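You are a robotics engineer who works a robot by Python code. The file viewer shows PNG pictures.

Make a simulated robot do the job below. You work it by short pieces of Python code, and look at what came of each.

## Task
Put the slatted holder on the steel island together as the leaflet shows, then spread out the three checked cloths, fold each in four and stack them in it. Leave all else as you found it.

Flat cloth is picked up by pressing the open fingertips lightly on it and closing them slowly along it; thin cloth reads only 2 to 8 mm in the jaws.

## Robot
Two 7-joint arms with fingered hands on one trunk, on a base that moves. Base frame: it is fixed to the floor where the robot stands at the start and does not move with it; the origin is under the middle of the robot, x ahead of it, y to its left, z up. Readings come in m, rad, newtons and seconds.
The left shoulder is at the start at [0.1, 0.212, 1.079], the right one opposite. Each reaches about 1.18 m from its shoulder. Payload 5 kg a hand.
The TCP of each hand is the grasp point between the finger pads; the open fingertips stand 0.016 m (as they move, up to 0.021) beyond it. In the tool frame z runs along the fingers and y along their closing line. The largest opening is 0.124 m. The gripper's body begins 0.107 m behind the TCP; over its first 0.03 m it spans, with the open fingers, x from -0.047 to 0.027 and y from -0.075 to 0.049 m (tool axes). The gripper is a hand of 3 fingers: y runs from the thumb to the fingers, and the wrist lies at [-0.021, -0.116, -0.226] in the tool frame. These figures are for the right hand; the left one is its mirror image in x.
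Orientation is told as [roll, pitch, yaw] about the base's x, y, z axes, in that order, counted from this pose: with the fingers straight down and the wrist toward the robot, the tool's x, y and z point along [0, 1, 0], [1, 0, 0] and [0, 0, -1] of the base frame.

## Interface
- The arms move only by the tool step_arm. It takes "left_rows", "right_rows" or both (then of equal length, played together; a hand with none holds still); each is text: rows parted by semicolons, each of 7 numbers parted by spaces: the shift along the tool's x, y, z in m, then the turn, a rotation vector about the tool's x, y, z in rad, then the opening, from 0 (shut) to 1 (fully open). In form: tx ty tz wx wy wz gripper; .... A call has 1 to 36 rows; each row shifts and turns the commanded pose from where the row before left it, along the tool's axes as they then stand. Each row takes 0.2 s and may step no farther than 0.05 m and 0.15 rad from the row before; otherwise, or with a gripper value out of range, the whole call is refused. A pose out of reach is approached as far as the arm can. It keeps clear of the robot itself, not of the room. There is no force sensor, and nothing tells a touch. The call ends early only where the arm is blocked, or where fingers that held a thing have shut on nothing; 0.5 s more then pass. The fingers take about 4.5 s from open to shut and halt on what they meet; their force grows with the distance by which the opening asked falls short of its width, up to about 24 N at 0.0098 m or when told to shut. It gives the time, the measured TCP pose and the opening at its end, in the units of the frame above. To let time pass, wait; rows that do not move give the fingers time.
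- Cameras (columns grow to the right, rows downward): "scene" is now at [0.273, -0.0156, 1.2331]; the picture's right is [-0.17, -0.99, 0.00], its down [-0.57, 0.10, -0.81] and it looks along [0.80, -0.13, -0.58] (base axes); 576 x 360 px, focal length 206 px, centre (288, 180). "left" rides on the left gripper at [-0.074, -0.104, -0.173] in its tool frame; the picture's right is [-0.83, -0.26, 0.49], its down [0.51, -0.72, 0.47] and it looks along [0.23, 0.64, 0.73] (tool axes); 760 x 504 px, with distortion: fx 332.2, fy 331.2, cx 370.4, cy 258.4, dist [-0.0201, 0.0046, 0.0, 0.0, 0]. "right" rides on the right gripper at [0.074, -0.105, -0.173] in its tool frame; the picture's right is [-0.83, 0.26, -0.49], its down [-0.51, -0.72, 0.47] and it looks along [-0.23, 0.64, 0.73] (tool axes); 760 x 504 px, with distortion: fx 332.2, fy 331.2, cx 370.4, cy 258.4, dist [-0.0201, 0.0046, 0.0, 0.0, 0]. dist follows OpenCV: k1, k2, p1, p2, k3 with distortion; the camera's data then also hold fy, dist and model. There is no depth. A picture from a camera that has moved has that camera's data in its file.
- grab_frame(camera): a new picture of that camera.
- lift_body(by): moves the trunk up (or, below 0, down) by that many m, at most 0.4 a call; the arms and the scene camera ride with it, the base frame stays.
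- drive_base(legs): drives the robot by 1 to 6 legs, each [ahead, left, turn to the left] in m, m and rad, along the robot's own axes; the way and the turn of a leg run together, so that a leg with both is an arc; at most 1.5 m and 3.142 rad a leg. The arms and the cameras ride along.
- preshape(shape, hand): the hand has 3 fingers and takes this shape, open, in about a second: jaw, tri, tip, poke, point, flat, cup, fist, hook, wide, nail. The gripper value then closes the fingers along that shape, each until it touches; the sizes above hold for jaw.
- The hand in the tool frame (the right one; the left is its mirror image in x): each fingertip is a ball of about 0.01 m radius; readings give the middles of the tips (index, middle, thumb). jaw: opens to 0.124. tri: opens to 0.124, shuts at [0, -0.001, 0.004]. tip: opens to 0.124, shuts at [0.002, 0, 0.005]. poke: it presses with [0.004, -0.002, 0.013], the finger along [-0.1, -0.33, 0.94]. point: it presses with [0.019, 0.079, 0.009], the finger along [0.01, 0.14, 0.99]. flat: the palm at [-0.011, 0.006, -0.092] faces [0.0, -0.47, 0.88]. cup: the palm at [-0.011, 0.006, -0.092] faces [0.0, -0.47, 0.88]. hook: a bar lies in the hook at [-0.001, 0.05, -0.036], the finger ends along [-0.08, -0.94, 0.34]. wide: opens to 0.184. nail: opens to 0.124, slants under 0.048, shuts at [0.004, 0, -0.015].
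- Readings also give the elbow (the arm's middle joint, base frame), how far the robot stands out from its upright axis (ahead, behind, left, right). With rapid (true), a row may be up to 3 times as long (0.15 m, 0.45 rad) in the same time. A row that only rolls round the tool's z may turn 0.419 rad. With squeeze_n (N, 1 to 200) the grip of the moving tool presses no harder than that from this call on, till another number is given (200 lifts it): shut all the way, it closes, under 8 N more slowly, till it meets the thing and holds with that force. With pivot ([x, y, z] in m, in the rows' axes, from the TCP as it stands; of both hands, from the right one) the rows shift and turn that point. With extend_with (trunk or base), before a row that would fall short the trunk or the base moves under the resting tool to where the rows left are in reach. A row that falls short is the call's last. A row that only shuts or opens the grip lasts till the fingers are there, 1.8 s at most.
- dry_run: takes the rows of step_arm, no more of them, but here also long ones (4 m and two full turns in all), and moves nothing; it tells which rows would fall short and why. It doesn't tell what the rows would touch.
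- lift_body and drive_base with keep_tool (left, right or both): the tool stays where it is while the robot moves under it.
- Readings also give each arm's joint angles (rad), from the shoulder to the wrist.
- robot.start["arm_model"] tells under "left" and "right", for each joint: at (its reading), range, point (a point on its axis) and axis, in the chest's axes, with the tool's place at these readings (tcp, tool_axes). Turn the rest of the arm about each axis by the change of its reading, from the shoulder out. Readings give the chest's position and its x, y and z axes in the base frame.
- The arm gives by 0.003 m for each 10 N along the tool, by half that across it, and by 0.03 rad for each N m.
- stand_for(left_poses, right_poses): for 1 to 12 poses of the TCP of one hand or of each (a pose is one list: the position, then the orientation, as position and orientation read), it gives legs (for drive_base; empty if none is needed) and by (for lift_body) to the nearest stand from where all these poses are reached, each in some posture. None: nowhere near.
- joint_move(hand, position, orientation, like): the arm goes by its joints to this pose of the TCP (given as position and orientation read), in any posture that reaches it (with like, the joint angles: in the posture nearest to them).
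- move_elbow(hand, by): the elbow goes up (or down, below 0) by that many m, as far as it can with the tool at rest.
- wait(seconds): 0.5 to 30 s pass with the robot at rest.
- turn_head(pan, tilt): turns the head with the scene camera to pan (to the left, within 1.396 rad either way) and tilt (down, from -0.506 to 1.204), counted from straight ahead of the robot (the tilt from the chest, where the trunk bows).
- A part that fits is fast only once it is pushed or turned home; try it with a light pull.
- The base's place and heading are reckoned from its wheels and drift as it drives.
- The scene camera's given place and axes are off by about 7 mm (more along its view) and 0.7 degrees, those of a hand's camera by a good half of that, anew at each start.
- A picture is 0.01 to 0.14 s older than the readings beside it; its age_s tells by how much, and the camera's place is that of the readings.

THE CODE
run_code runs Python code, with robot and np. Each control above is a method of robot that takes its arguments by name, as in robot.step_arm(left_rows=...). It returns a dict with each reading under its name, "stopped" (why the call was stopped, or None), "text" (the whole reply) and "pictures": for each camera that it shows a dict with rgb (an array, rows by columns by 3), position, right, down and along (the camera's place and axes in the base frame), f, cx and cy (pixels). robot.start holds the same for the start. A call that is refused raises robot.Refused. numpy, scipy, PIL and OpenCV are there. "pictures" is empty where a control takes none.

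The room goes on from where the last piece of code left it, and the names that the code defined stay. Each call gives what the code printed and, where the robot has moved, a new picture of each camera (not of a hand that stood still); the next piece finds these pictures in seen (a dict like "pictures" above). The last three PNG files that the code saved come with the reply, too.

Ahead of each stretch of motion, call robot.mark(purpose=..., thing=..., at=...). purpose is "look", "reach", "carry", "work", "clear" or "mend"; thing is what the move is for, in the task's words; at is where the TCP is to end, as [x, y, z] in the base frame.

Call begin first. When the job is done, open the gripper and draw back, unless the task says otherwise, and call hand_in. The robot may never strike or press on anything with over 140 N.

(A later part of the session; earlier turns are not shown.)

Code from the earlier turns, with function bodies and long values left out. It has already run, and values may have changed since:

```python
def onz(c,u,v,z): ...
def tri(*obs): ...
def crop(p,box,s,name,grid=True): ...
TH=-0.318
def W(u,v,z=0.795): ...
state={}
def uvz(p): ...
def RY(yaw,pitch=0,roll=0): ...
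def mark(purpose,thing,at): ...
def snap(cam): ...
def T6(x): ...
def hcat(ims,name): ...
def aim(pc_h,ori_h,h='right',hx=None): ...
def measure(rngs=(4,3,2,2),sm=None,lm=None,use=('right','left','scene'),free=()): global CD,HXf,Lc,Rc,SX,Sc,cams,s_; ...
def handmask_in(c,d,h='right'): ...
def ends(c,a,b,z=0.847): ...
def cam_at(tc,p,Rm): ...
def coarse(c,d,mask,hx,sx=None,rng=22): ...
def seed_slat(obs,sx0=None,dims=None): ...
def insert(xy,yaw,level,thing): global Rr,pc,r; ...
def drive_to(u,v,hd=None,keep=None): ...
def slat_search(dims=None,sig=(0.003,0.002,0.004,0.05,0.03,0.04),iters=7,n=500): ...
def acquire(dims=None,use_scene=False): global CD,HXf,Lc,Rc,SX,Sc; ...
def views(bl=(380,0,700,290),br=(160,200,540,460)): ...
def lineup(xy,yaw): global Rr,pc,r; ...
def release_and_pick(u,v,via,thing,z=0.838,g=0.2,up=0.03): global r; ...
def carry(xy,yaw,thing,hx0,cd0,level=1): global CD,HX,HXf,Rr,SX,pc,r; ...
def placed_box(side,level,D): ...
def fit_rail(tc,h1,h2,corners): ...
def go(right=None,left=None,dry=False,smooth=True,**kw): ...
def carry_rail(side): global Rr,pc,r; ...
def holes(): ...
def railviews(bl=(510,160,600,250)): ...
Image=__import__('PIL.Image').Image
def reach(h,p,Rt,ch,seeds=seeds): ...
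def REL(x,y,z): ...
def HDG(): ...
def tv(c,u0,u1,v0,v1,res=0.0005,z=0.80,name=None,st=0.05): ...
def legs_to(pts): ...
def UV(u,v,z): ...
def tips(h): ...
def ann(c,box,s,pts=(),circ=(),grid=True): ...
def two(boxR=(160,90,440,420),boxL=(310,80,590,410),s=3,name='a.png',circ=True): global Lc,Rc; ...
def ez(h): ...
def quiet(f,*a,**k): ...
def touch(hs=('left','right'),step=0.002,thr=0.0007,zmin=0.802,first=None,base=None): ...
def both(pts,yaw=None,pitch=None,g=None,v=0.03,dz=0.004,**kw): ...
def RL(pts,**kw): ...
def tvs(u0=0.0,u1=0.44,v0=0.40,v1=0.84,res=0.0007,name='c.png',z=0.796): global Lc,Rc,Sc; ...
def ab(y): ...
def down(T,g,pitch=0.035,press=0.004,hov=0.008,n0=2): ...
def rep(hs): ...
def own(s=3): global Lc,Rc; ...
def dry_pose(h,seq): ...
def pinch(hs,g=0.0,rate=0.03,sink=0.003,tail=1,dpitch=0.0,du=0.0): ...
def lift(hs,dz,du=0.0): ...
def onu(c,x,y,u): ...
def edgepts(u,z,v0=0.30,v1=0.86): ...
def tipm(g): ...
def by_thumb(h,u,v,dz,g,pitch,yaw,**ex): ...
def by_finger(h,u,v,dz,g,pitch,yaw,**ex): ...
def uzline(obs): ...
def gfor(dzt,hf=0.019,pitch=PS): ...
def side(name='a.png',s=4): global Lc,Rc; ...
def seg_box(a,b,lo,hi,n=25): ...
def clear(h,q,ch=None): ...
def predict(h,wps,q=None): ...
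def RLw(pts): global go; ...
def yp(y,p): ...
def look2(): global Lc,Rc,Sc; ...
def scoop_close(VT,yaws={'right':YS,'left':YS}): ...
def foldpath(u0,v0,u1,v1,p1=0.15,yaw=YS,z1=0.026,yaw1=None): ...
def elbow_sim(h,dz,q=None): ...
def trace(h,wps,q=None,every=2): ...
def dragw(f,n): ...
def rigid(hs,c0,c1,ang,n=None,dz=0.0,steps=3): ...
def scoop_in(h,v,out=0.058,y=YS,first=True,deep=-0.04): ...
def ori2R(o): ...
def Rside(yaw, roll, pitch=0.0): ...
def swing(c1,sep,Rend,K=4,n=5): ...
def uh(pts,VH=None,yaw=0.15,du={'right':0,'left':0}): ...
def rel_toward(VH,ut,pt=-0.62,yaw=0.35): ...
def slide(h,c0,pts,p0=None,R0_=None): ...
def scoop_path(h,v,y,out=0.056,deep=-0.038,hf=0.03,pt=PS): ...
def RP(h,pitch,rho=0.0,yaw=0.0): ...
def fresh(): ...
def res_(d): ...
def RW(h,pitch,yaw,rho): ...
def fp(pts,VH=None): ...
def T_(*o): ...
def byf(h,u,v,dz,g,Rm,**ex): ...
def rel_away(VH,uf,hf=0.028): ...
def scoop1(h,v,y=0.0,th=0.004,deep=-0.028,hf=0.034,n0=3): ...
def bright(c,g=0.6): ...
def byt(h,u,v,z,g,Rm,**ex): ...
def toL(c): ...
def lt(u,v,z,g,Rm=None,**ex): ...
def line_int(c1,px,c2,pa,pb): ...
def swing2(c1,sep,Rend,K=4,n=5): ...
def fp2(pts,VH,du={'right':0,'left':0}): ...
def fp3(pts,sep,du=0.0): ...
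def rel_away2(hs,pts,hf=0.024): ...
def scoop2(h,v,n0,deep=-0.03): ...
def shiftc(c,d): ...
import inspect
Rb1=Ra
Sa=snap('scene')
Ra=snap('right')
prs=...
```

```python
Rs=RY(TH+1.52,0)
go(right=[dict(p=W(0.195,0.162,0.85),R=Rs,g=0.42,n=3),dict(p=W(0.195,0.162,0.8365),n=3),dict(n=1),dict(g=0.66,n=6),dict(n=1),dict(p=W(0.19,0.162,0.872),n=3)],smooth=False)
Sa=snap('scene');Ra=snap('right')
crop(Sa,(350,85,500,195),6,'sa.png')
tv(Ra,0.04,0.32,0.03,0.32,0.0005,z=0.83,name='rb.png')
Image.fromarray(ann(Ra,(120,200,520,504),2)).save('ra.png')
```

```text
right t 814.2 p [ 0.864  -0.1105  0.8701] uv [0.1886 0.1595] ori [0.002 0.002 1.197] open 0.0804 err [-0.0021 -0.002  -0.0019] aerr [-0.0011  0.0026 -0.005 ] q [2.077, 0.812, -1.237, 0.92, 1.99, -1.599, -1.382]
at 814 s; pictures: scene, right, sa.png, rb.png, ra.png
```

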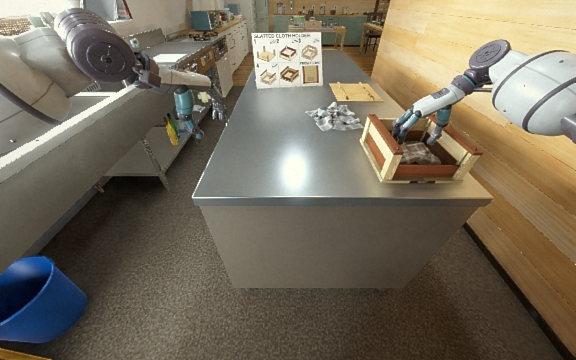

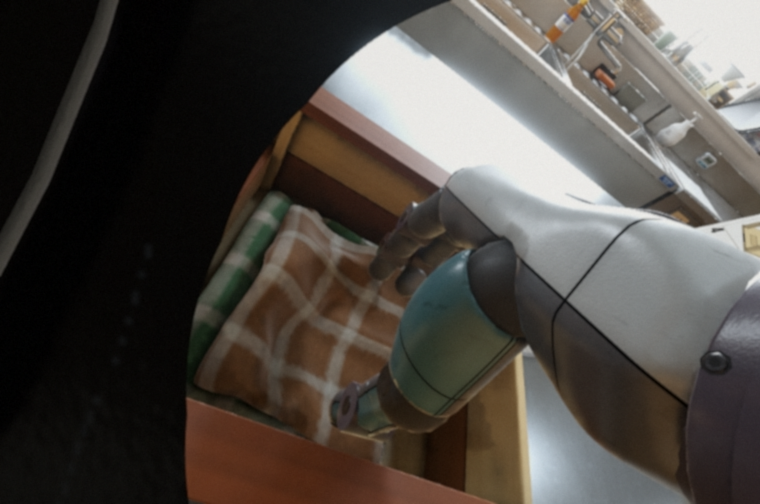

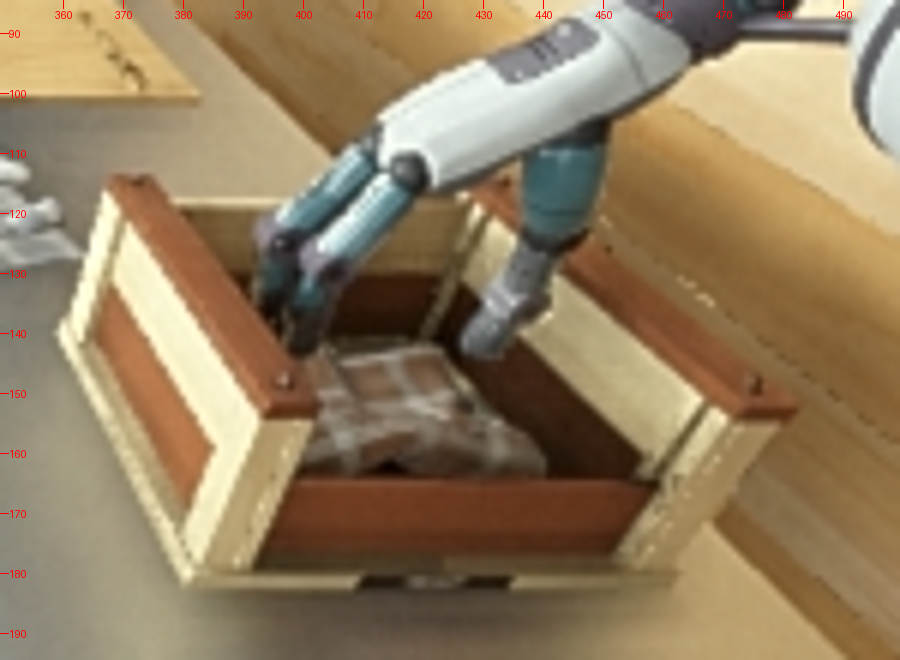

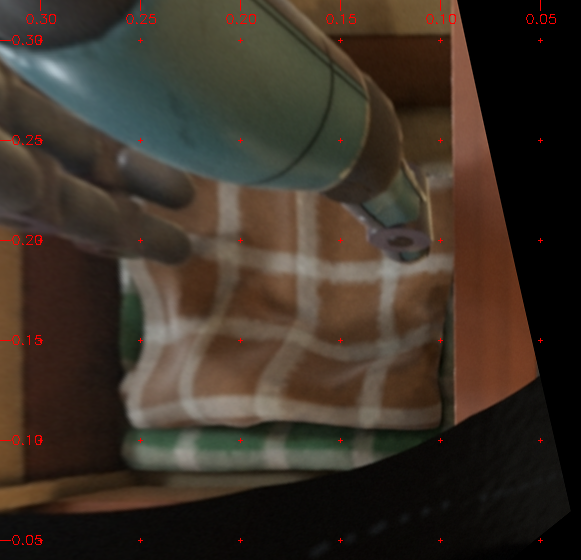

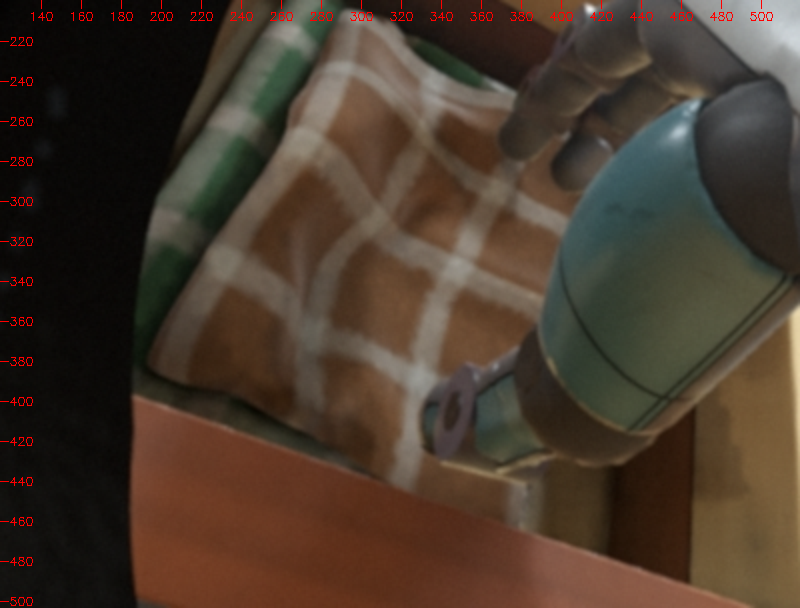

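```python
go(right=[dict(p=W(0.16,0.168,0.888),R=Rs,g=0.5,n=3),dict(p=W(0.125,0.172,0.88),g=0.4,n=3),dict(p=W(0.123,0.172,0.85),n=3),dict(p=W(0.121,0.172,0.8375),g=0.46,n=3),dict(g=0.64,n=5),dict(n=1),dict(p=W(0.125,0.17,0.885),n=4)],smooth=False)
Sa=snap('scene');Ra=snap('right')
crop(Sa,(350,85,500,195),6,'sa.png')
tv(Ra,0.04,0.32,0.03,0.32,0.0005,z=0.83,name='rb.png')
Image.fromarray(ann(Ra,(180,200,580,504),2)).save('ra.png')
```

```text
right t 819.6 p [ 0.8041 -0.0819  0.8827] uv [0.1228 0.1679] ori [ 0.001 -0.002  1.201] open 0.0766 err [-0.0028 -0.0013 -0.0023] aerr [ 0.0022  0.0002 -0.001 ] q [2.028, 0.976, -1.203, 1.227, 2.021, -1.546, -1.25]
at 820 s; pictures: scene, right, sa.png, rb.png, ra.png
```

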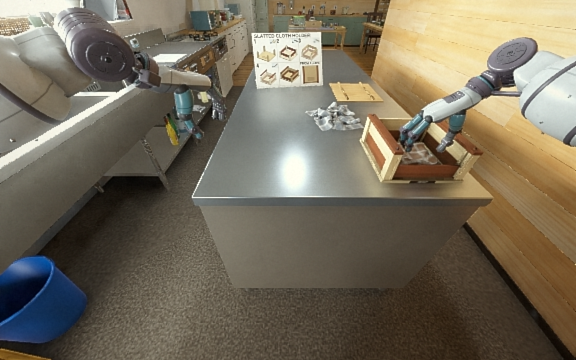

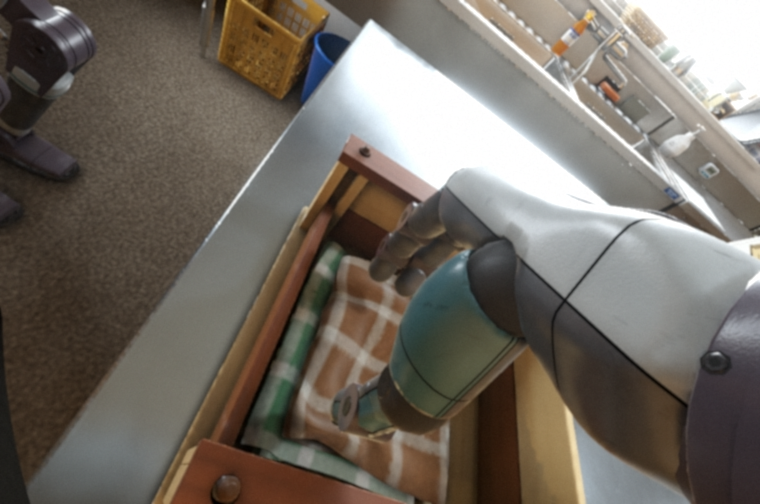

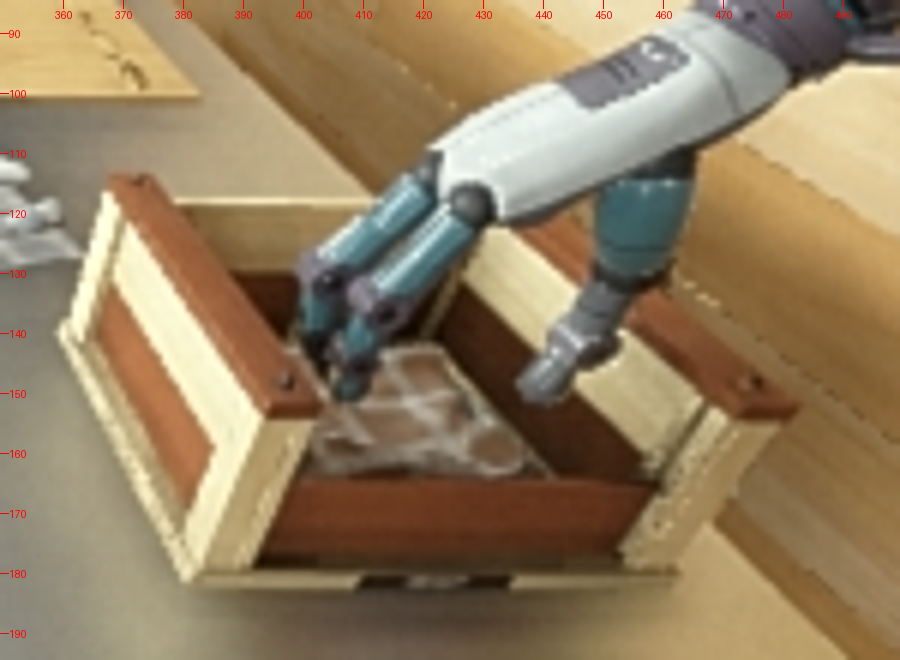

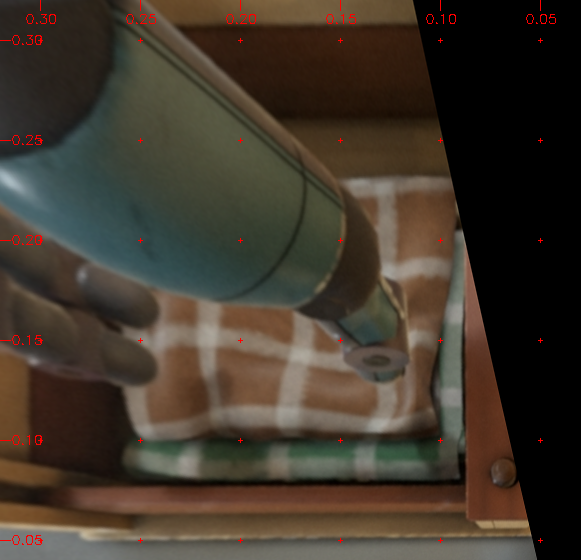

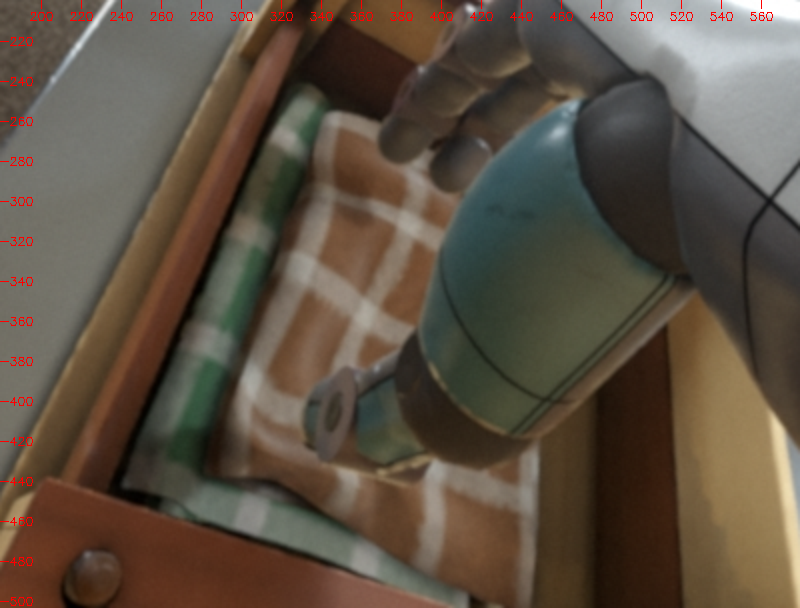

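```python
mark('clear','brown checked cloth',W(0.2,0.2,1.0))
go(right=[dict(p=W(0.135,0.17,0.94),R=RY(TH+1.3,0),g=0.55,n=3),dict(p=W(0.19,0.17,1.0),R=RY(TH+0.25,-0.1),g=0.4,n=8)])
Sa=snap('scene');Ra=snap('right')
crop(Sa,(290,85,500,195),5,'sa.png')
tv(Ra,0.04,0.32,0.03,0.32,0.0005,z=0.83,name='rb.png')
tv(Ra,0.33,0.68,0.22,0.58,0.0005,z=0.80,name='ra.png');Rg3=Ra
```

```text
right t 822.4 p [ 0.8674 -0.1019  0.9983] uv [0.1891 0.1687] ori [ 0.007 -0.099 -0.073] open 0.0512 err [-0.0012 -0.001  -0.0017] aerr [ 0.007   0.0005 -0.0043] q [2.218, 1.091, -1.304, 1.543, 1.415, -1.115, 0.227]
at 822 s; pictures: scene, right, sa.png, rb.png, ra.png
```

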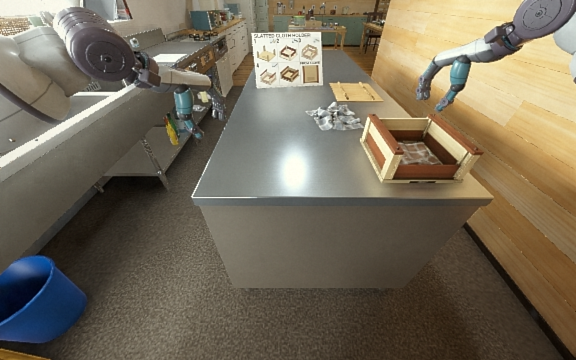

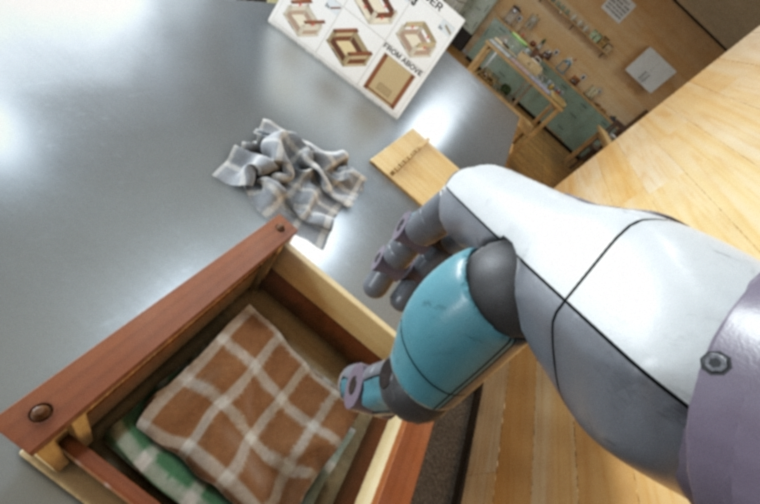

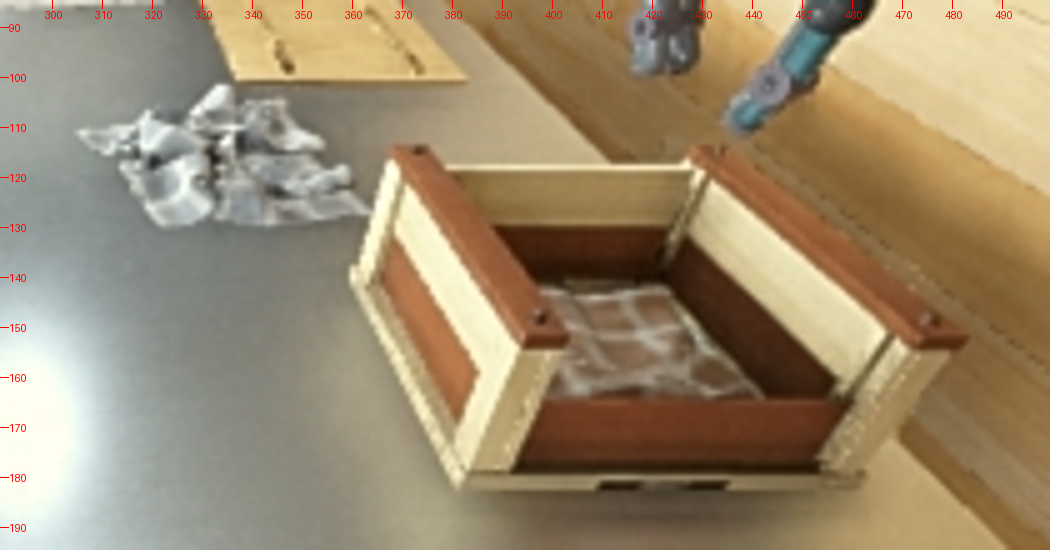

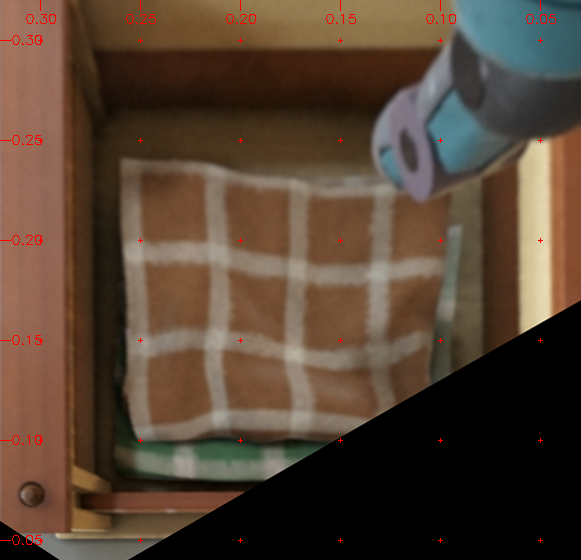

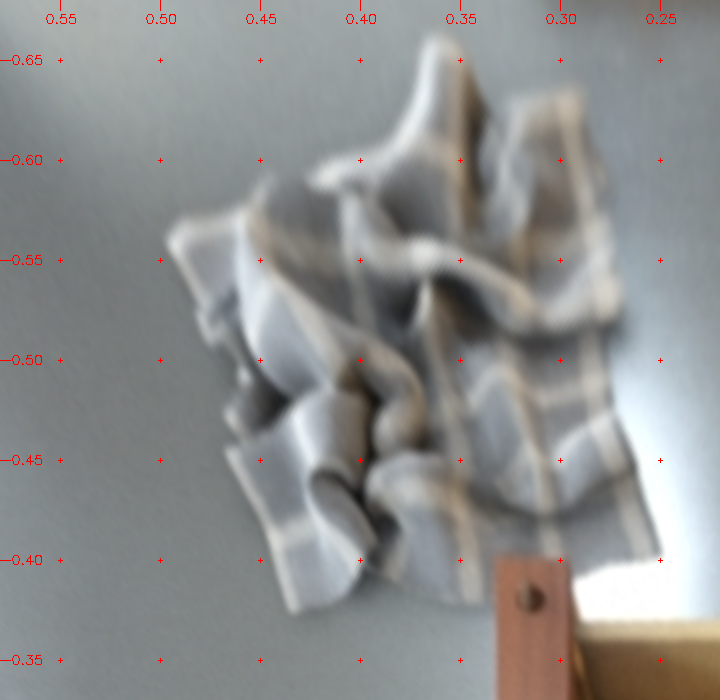

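```python
for p in (0,-0.2,-0.35,-0.5):
    print('pitch',p)
    r_=go(right=[dict(p=W(0.42,0.275,0.90),R=RY(TH-0.1,p),g=0.15,n=8),dict(p=W(0.42,0.275,0.81),n=4)],dry=True)
    r_=go(left=[dict(p=W(0.40,0.43,0.90),R=RY(TH-0.5,p),g=0.15,n=14),dict(p=W(0.40,0.43,0.815),n=4)],dry=True)
```

```text
pitch 0
12 every row is in reach
18 left hand would fall short: row 14, 15 (row 14: the arm is stretched; short by 0.015 m and 0.0 rad; the last pose is in reach with the trunk moved by -0.1 m; with extend_with the robot looks for a place from which the rows are in reach)
left fingertips at the last pose, as now bent (base frame): [[1.171, 0.045, 0.812], [1.189, 0.061, 0.812], [1.122, 0.112, 0.812]]
pitch -0.2
12 every row is in reach
18 every row is in reach
pitch -0.35
12 every row is in reach
18 every row is in reach
pitch -0.5
12 every row is in reach
18 every row is in reach
at 822 s; pictures: scene
```

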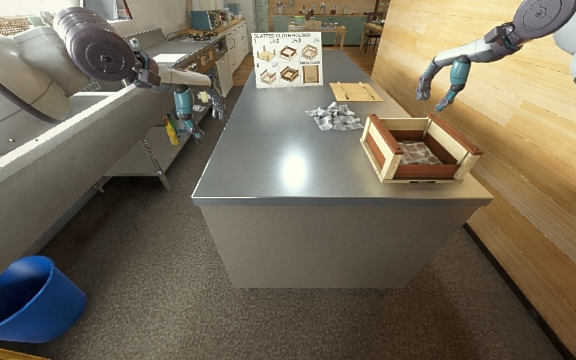

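```python
mark('reach','near corners of the grey checked cloth',W(0.43,0.28,0.88))
wr=[dict(p=W(0.33,0.235,0.985),R=RY(TH+0.4,-0.15),g=0.22,n=6),dict(p=W(0.40,0.265,0.95),R=RY(TH+0.5,-0.18),g=0.1,n=4),dict(p=W(0.425,0.275,0.89),R=RY(TH+0.55,-0.18),g=0.05,n=4)]
wl=[dict(p=W(0.26,0.61,0.96),R=RY(TH-0.45,-0.2),g=0.28,n=6),dict(p=W(0.36,0.49,0.935),R=RY(TH-0.4,-0.2),g=0.13,n=4),dict(p=W(0.40,0.445,0.89),R=RY(TH-0.4,-0.2),g=0.05,n=4)]
r_=go(right=wr,left=wl,dry=True)
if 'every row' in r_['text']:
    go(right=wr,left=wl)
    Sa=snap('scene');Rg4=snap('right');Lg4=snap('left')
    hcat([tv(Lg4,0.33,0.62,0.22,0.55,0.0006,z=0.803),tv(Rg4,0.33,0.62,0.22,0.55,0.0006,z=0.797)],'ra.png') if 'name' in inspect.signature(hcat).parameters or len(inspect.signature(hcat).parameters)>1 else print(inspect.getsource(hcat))
```

```text
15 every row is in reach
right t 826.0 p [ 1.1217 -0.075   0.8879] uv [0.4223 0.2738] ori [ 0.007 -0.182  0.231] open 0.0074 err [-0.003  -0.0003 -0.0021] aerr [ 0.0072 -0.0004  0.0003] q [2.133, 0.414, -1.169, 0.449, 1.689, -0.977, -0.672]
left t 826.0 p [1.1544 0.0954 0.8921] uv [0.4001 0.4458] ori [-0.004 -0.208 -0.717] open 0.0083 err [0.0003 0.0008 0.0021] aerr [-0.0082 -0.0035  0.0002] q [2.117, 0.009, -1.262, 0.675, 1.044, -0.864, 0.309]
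at 826 s; pictures: scene, right, left, ra.png
```

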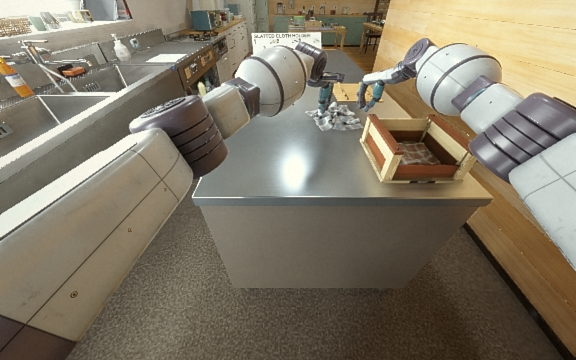

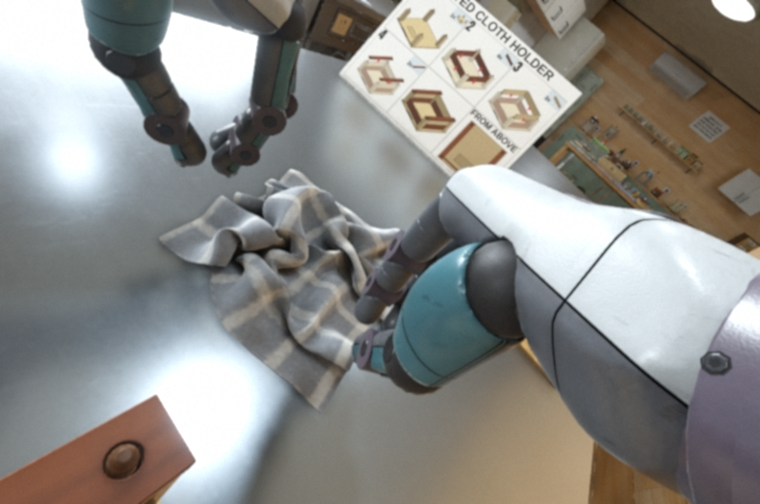

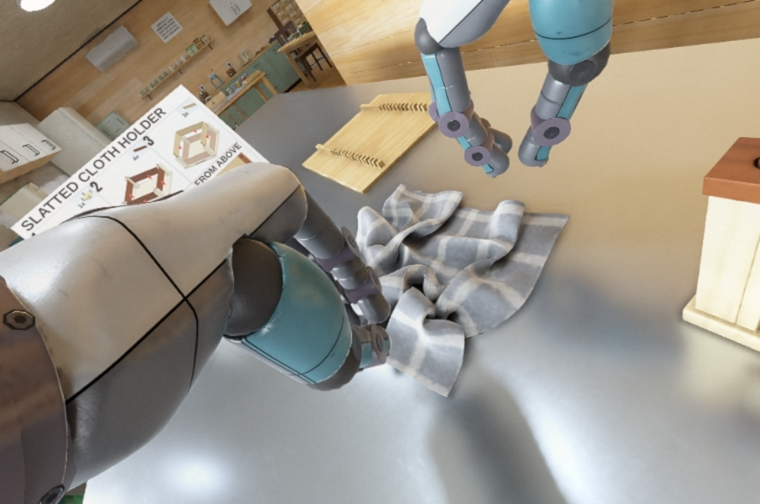

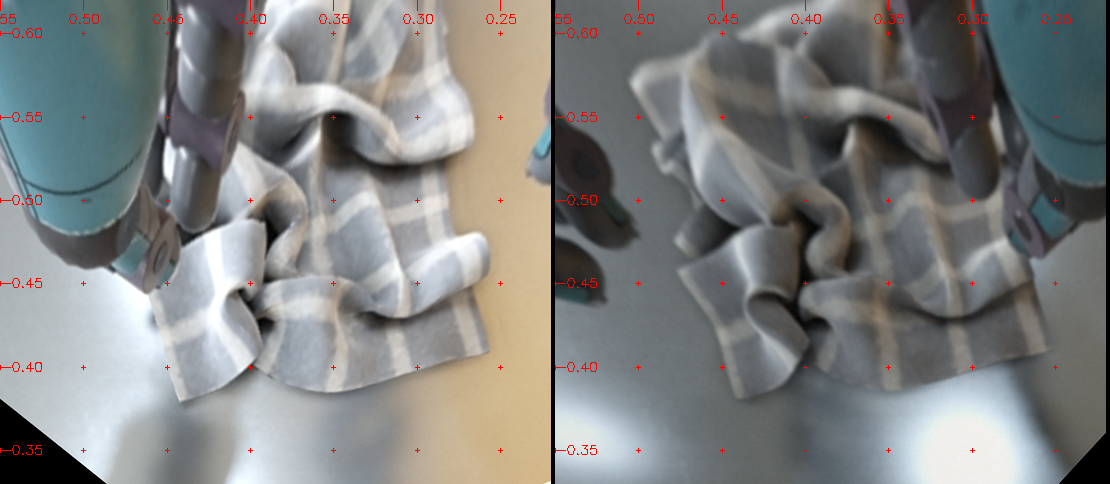

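```python
mark('reach','near corners of the grey checked cloth',W(0.426,0.281,0.8105))
wr=[dict(p=W(0.428,0.282,0.835),R=RY(TH+0.55,-0.15),g=0.04,n=4),dict(p=W(0.428,0.282,0.8105),n=4),dict(n=1)]
wl=[dict(p=W(0.413,0.435,0.84),R=RY(TH-0.4,-0.18),g=0.04,n=4),dict(p=W(0.413,0.435,0.8135),n=4),dict(n=1)]
r_=go(right=wr,left=wl,dry=True)
if 'every row' in r_['text']:
    go(right=wr,left=wl,smooth=False)
    mark('work','spread the grey checked cloth',W(0.39,0.34,0.81))
    wr=[dict(p=W(0.42,0.29,0.8102),R=RY(TH+0.5,-0.14),n=4),dict(p=W(0.395,0.35,0.81),R=RY(TH+0.35,-0.12),n=5)]
    wl=[dict(p=W(0.41,0.50,0.8137),R=RY(TH-0.5,-0.15),n=4),dict(p=W(0.40,0.585,0.814),R=RY(TH-0.6,-0.12),n=5)]
    go(right=wr,left=wl)
    Sa=snap('scene');Ra=snap('right');La=snap('left')
    hcat([tv(La,0.33,0.68,0.25,0.66,0.0008,z=0.803),tv(Ra,0.33,0.68,0.25,0.66,0.0008,z=0.797)],'ra.png')
```

```text
9 every row is in reach
right t 828.3 p [ 1.1255 -0.0694  0.8179] uv [0.4241 0.2803] ori [-0.002 -0.152  0.232] open 0.0072 err [-0.0042 -0.0004  0.0074] aerr [-0.0015 -0.0024 -0.0003] q [2.082, 0.33, -1.136, 0.293, 1.689, -0.941, -0.785]
left t 828.3 p [1.1621 0.0816 0.8213] uv [0.4117 0.4351] ori [-0.002 -0.185 -0.719] open 0.0065 err [-0.0012  0.0005  0.0078] aerr [-0.0048 -0.0025 -0.0014] q [2.1, -0.105, -1.391, 0.428, 1.22, -0.731, 0.183]
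right t 830.6 p [1.1166 0.0047 0.8168] uv [0.3925 0.3479] ori [-0.002 -0.119  0.038] open 0.0066 err [-0.003  -0.0012  0.0068] aerr [-0.002   0.0009  0.0058] q [2.072, 0.515, -1.386, 0.871, 1.41, -0.82, -0.012]
left t 830.6 p [1.1969 0.2274 0.8219] uv [0.3992 0.5845] ori [ 0.002 -0.127 -0.915] open 0.0048 err [-0.001  -0.0002  0.0079] aerr [-0.0043 -0.0058  0.0032] q [2.061, 0.185, -1.283, 0.67, 1.407, -0.853, -0.188]
at 831 s; pictures: scene, right, left, ra.png
```

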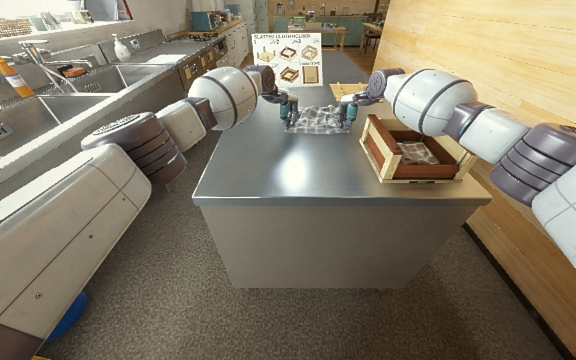

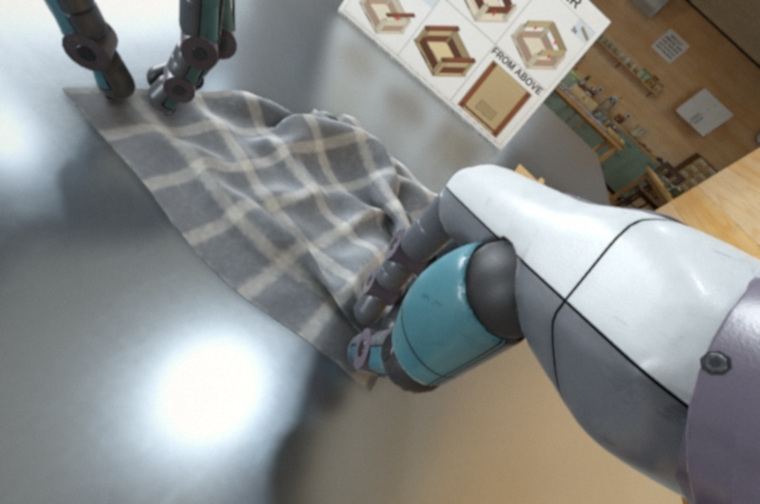

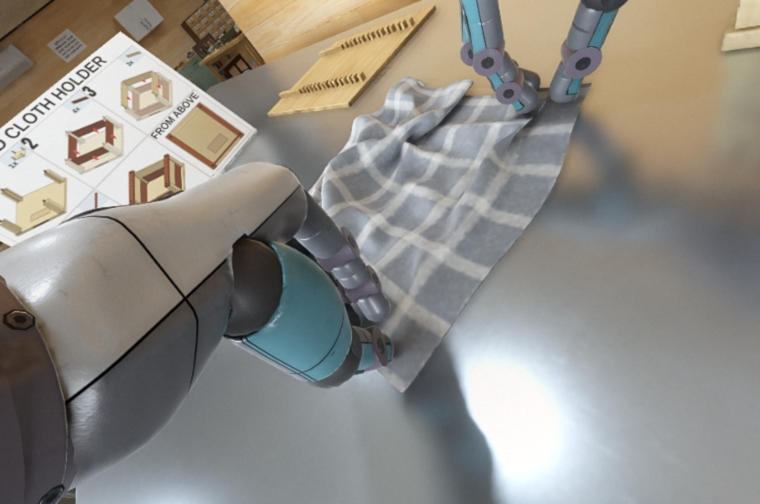

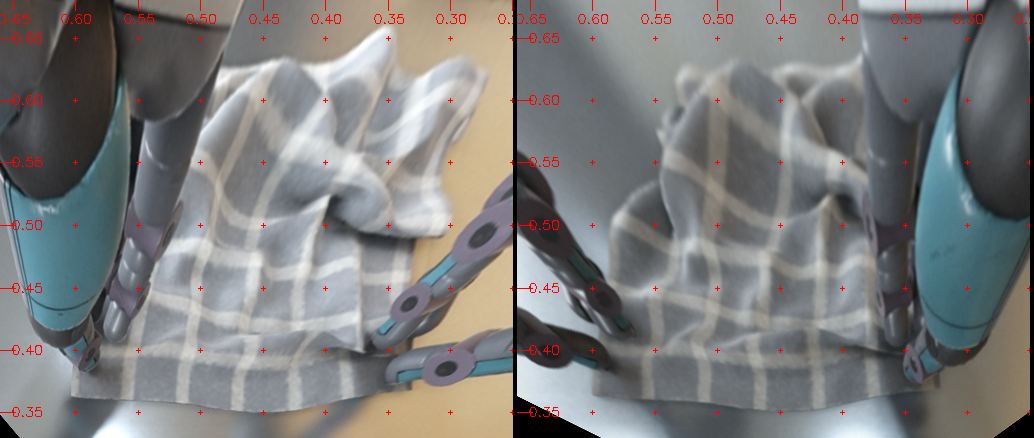

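```python
mark('work','spread the grey checked cloth',W(0.14,0.49,0.811))
pts=[(0.365,0.43,0.8128,4),(0.30,0.495,0.8125,4),(0.22,0.51,0.812,4),(0.13,0.492,0.811,4)]
wr=[dict(p=W(u,v,z),R=RY(TH+0.3,-0.1),n=n) for u,v,z,n in pts]
wl=[dict(p=W(u+0.007,v+0.238,0.8162),R=RY(TH-0.6,-0.1),n=n) for u,v,z,n in pts]
r_=go(right=wr,left=wl,dry=True)
if 'every row' in r_['text']:
    go(right=wr,left=wl)
    Sa=snap('scene');Ra=snap('right');La=snap('left')
    hcat([tv(La,0.06,0.52,0.36,0.80,0.0009,z=0.803),tv(Ra,0.06,0.52,0.36,0.80,0.0009,z=0.797)],'ra.png')
    crop(Sa,(220,90,380,200),6,'sa.png')
```

```text
16 every row is in reach
right t 834.4 p [0.9097 0.2232 0.8131] uv [0.1277 0.4907] ori [ 0.    -0.108 -0.021] open 0.006 err [-0.0026 -0.0005  0.0021] aerr [-0.0002 -0.008  -0.003 ] q [2.073, 0.791, -1.52, 1.89, 0.871, -1.065, 0.965]
left t 834.4 p [0.994  0.4467 0.8211] uv [0.1379 0.7294] ori [ 0.004 -0.11  -0.918] open 0.0051 err [ 0.0006 -0.0009  0.0049] aerr [-0.0055 -0.0092  0.0004] q [1.95, 0.895, -1.328, 1.799, 1.183, -0.923, 0.349]
at 834 s; pictures: scene, right, left, ra.png, sa.png
```

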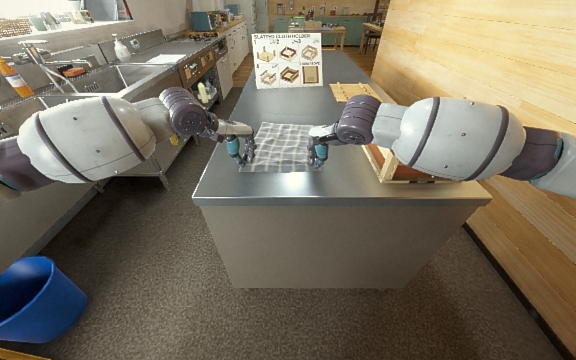

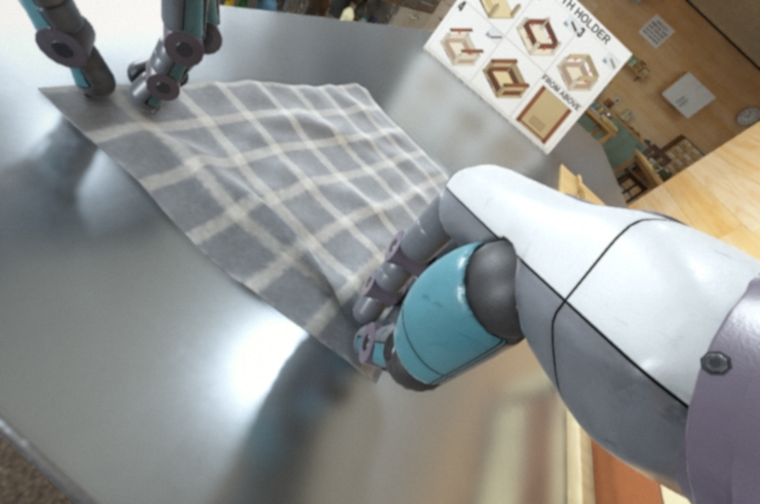

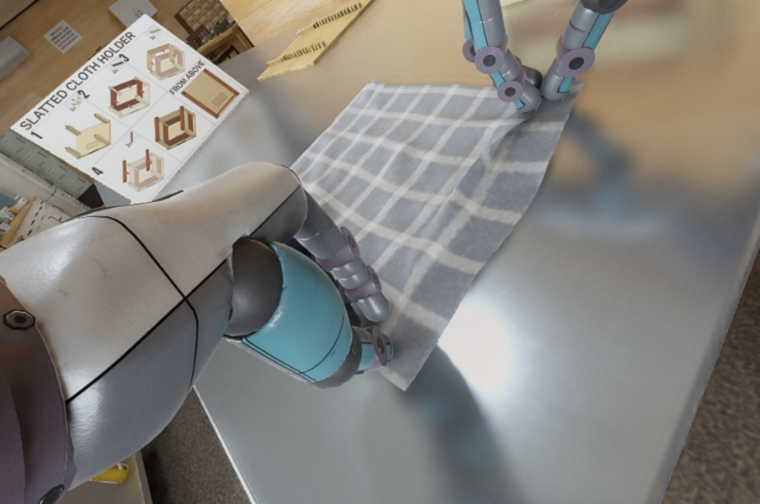

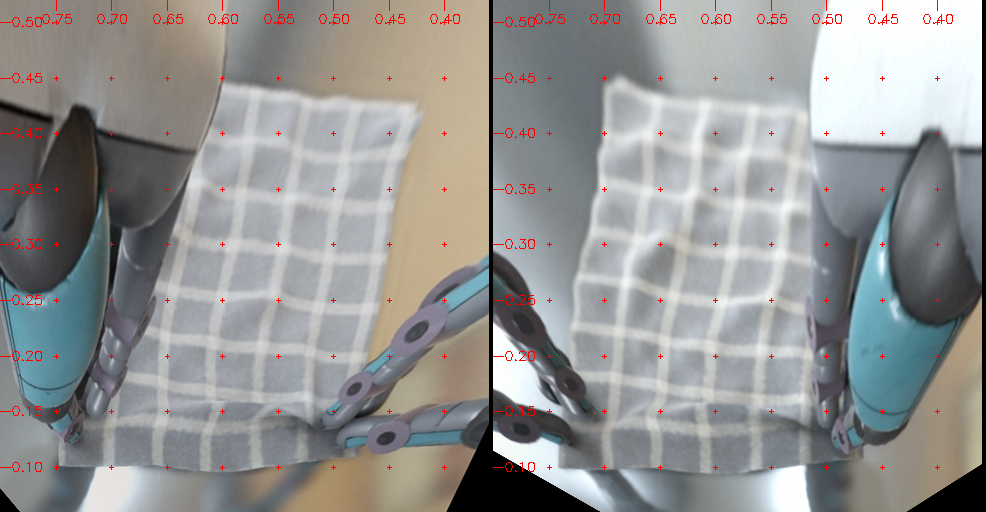

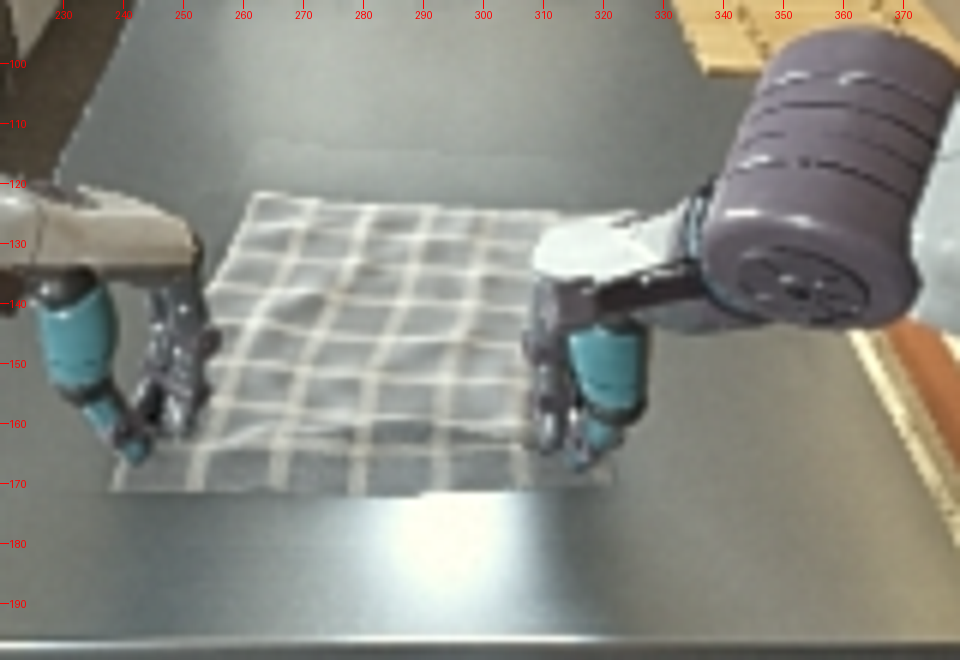

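```python
mark('work','spread the grey checked cloth',W(-0.0125,0.459,0.81))
wr=[dict(p=W(0.06,0.468,0.8102),R=RY(TH+0.28,-0.03),n=4),dict(p=W(0.0,0.46,0.8098),R=RY(TH+0.28,0.03),n=4)]
wl=[dict(p=W(0.07,0.707,0.816),R=RY(TH-0.6,-0.04),n=4),dict(p=W(0.011,0.699,0.8158),R=RY(TH-0.6,0.0),n=4)]
r_=go(right=wr,left=wl,dry=True)
if 'every row' in r_['text']:
    go(right=wr,left=wl)
    Sa=snap('scene');Ra=snap('right');La=snap('left')
    hcat([tv(La,-0.07,0.37,0.36,0.80,0.0009,z=0.803),tv(Ra,-0.07,0.37,0.36,0.80,0.0009,z=0.797)],'ra.png')
    crop(Sa,(220,120,380,220),6,'sa.png')
```

```text
8 every row is in reach
right t 836.4 p [0.7771 0.2336 0.8138] uv [-0.0015  0.4591] ori [ 0.005  0.019 -0.038] open 0.006 err [-0.0017 -0.0003  0.004 ] aerr [ 0.0046 -0.0112 -0.0001] q [2.093, 0.942, -1.525, 2.178, 0.956, -1.222, 1.054]
left t 836.4 p [0.8644 0.457  0.8176] uv [0.0115 0.6986] ori [ 0.    -0.007 -0.918] open 0.008 err [ 0.0004 -0.0005  0.0018] aerr [-0.0056 -0.0043 -0.    ] q [1.946, 0.962, -1.34, 2.105, 1.105, -1.096, 0.588]
at 837 s; pictures: scene, right, left, ra.png, sa.png
```

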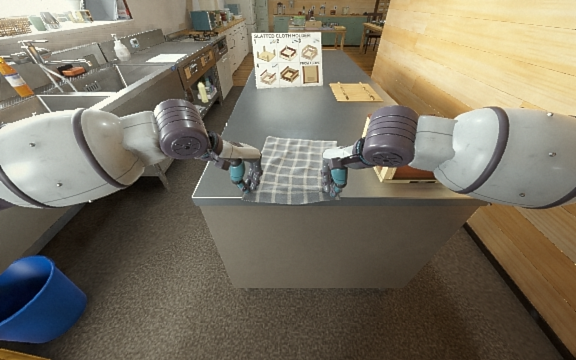

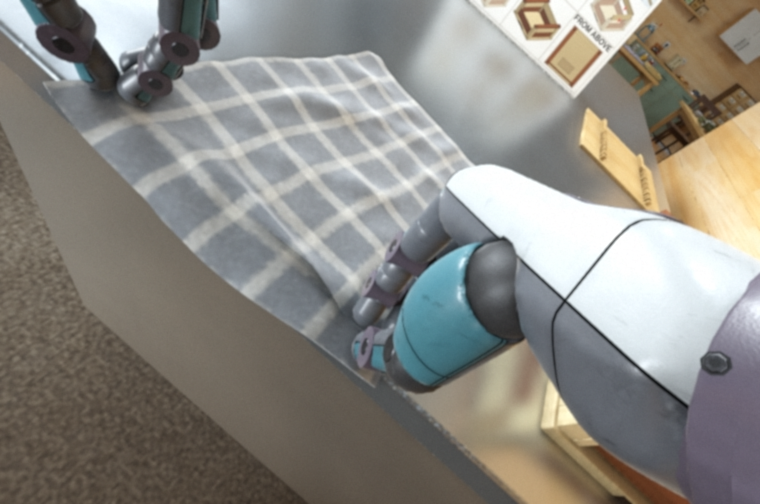

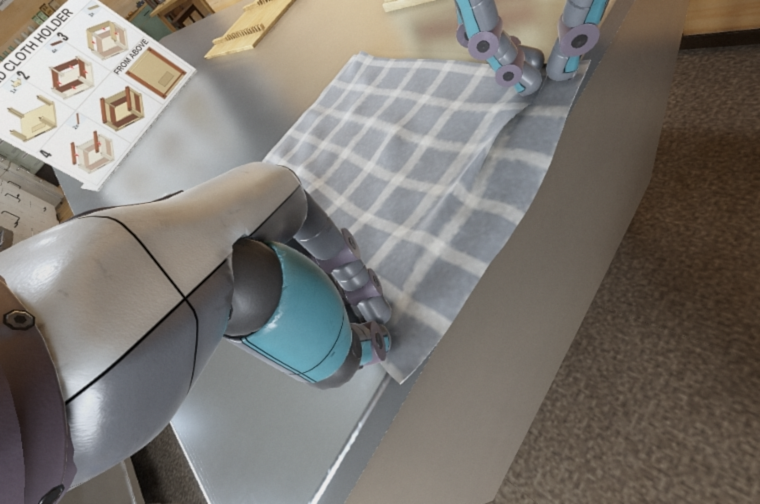

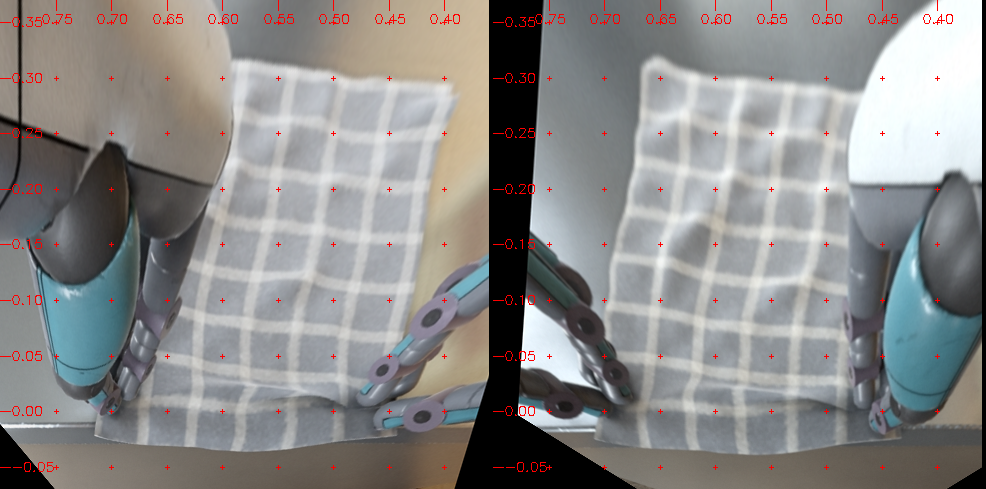

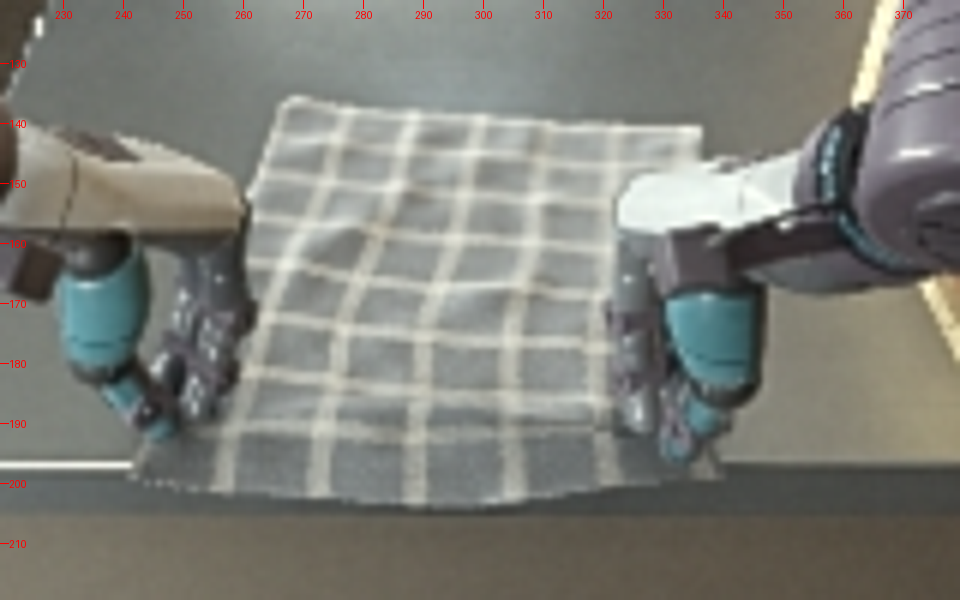

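```python
go(right=[dict(p=W(-0.0125,0.459,0.8105),R=RY(TH+0.28,0.08),n=3)],left=[dict(p=W(-0.003,0.6995,0.8158),R=RY(TH-0.6,0.06),n=3)],smooth=False)
mark('clear','grey checked cloth, spread',W(-0.03,0.459,0.85))
wr0=scoop2('right',0.457,4); wl0=scoop2('left',0.693,4)
print([ (uvz(w['p']),w['g']) for w in wr0])
go(right=[dict(p=W(-0.0125,0.459,0.832),g=0.08,n=2),dict(p=W(-0.03,0.462,0.85),R=RY(TH+0.33,-0.12),g=0.3,n=4)],left=[dict(p=W(-0.003,0.6995,0.838),g=0.08,n=2),dict(p=W(-0.028,0.69,0.856),R=RY(TH-0.42,-0.12),g=0.3,n=4)])
Sa=snap('scene');Ra=snap('right');La=snap('left')
hcat([tv(La,-0.07,0.37,0.36,0.80,0.0009,z=0.803),tv(Ra,-0.07,0.37,0.36,0.80,0.0009,z=0.797)],'ra.png')
crop(Sa,(220,120,380,220),6,'sa.png')
```

```text
right t 837.6 p [0.7642 0.2358 0.815 ] uv [-0.0145  0.4572] ori [ 0.005  0.066 -0.04 ] open 0.0048 err [-0.0024 -0.0011  0.0045] aerr [ 0.0044 -0.0142 -0.0024] q [2.1, 0.941, -1.524, 2.185, 1.005, -1.255, 1.047]
left t 837.6 p [0.8517 0.4613 0.8184] uv [-0.0019  0.6987] ori [ 0.     0.049 -0.92 ] open 0.0057 err [ 0.0008 -0.0011  0.0026] aerr [-0.0087 -0.0067 -0.002 ] q [1.97, 0.953, -1.36, 2.112, 1.143, -1.147, 0.592]
[(array([-0.0244,  0.4614,  0.835 ]), np.float64(0.6608684586819978)), (array([-0.03  ,  0.4583,  0.8023]), np.float64(0.6608684586819978)), (array([0.0065, 0.4703, 0.7983]), np.float64(0.6608684586819978)), (array([0.0004, 0.4672, 0.8053]), np.float64(0.47279229383002863))]
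right t 839.5 p [0.7488 0.2446 0.8487] uv [-0.0319  0.4607] ori [ 0.003 -0.122  0.012] open 0.0335 err [-0.0022 -0.0006 -0.0013] aerr [ 0.003  -0.002   0.0004] q [2.091, 1.023, -1.496, 2.328, 0.843, -1.185, 1.101]
left t 839.5 p [0.8245 0.4611 0.8557] uv [-0.0276  0.6901] ori [ 0.002 -0.126 -0.738] open 0.034 err [ 0.0004 -0.0001 -0.0003] aerr [-0.0026 -0.0058  0.0002] q [1.941, 1.007, -1.306, 2.302, 0.89, -1.194, 0.93]
at 840 s; pictures: scene, right, left, ra.png, sa.png
```

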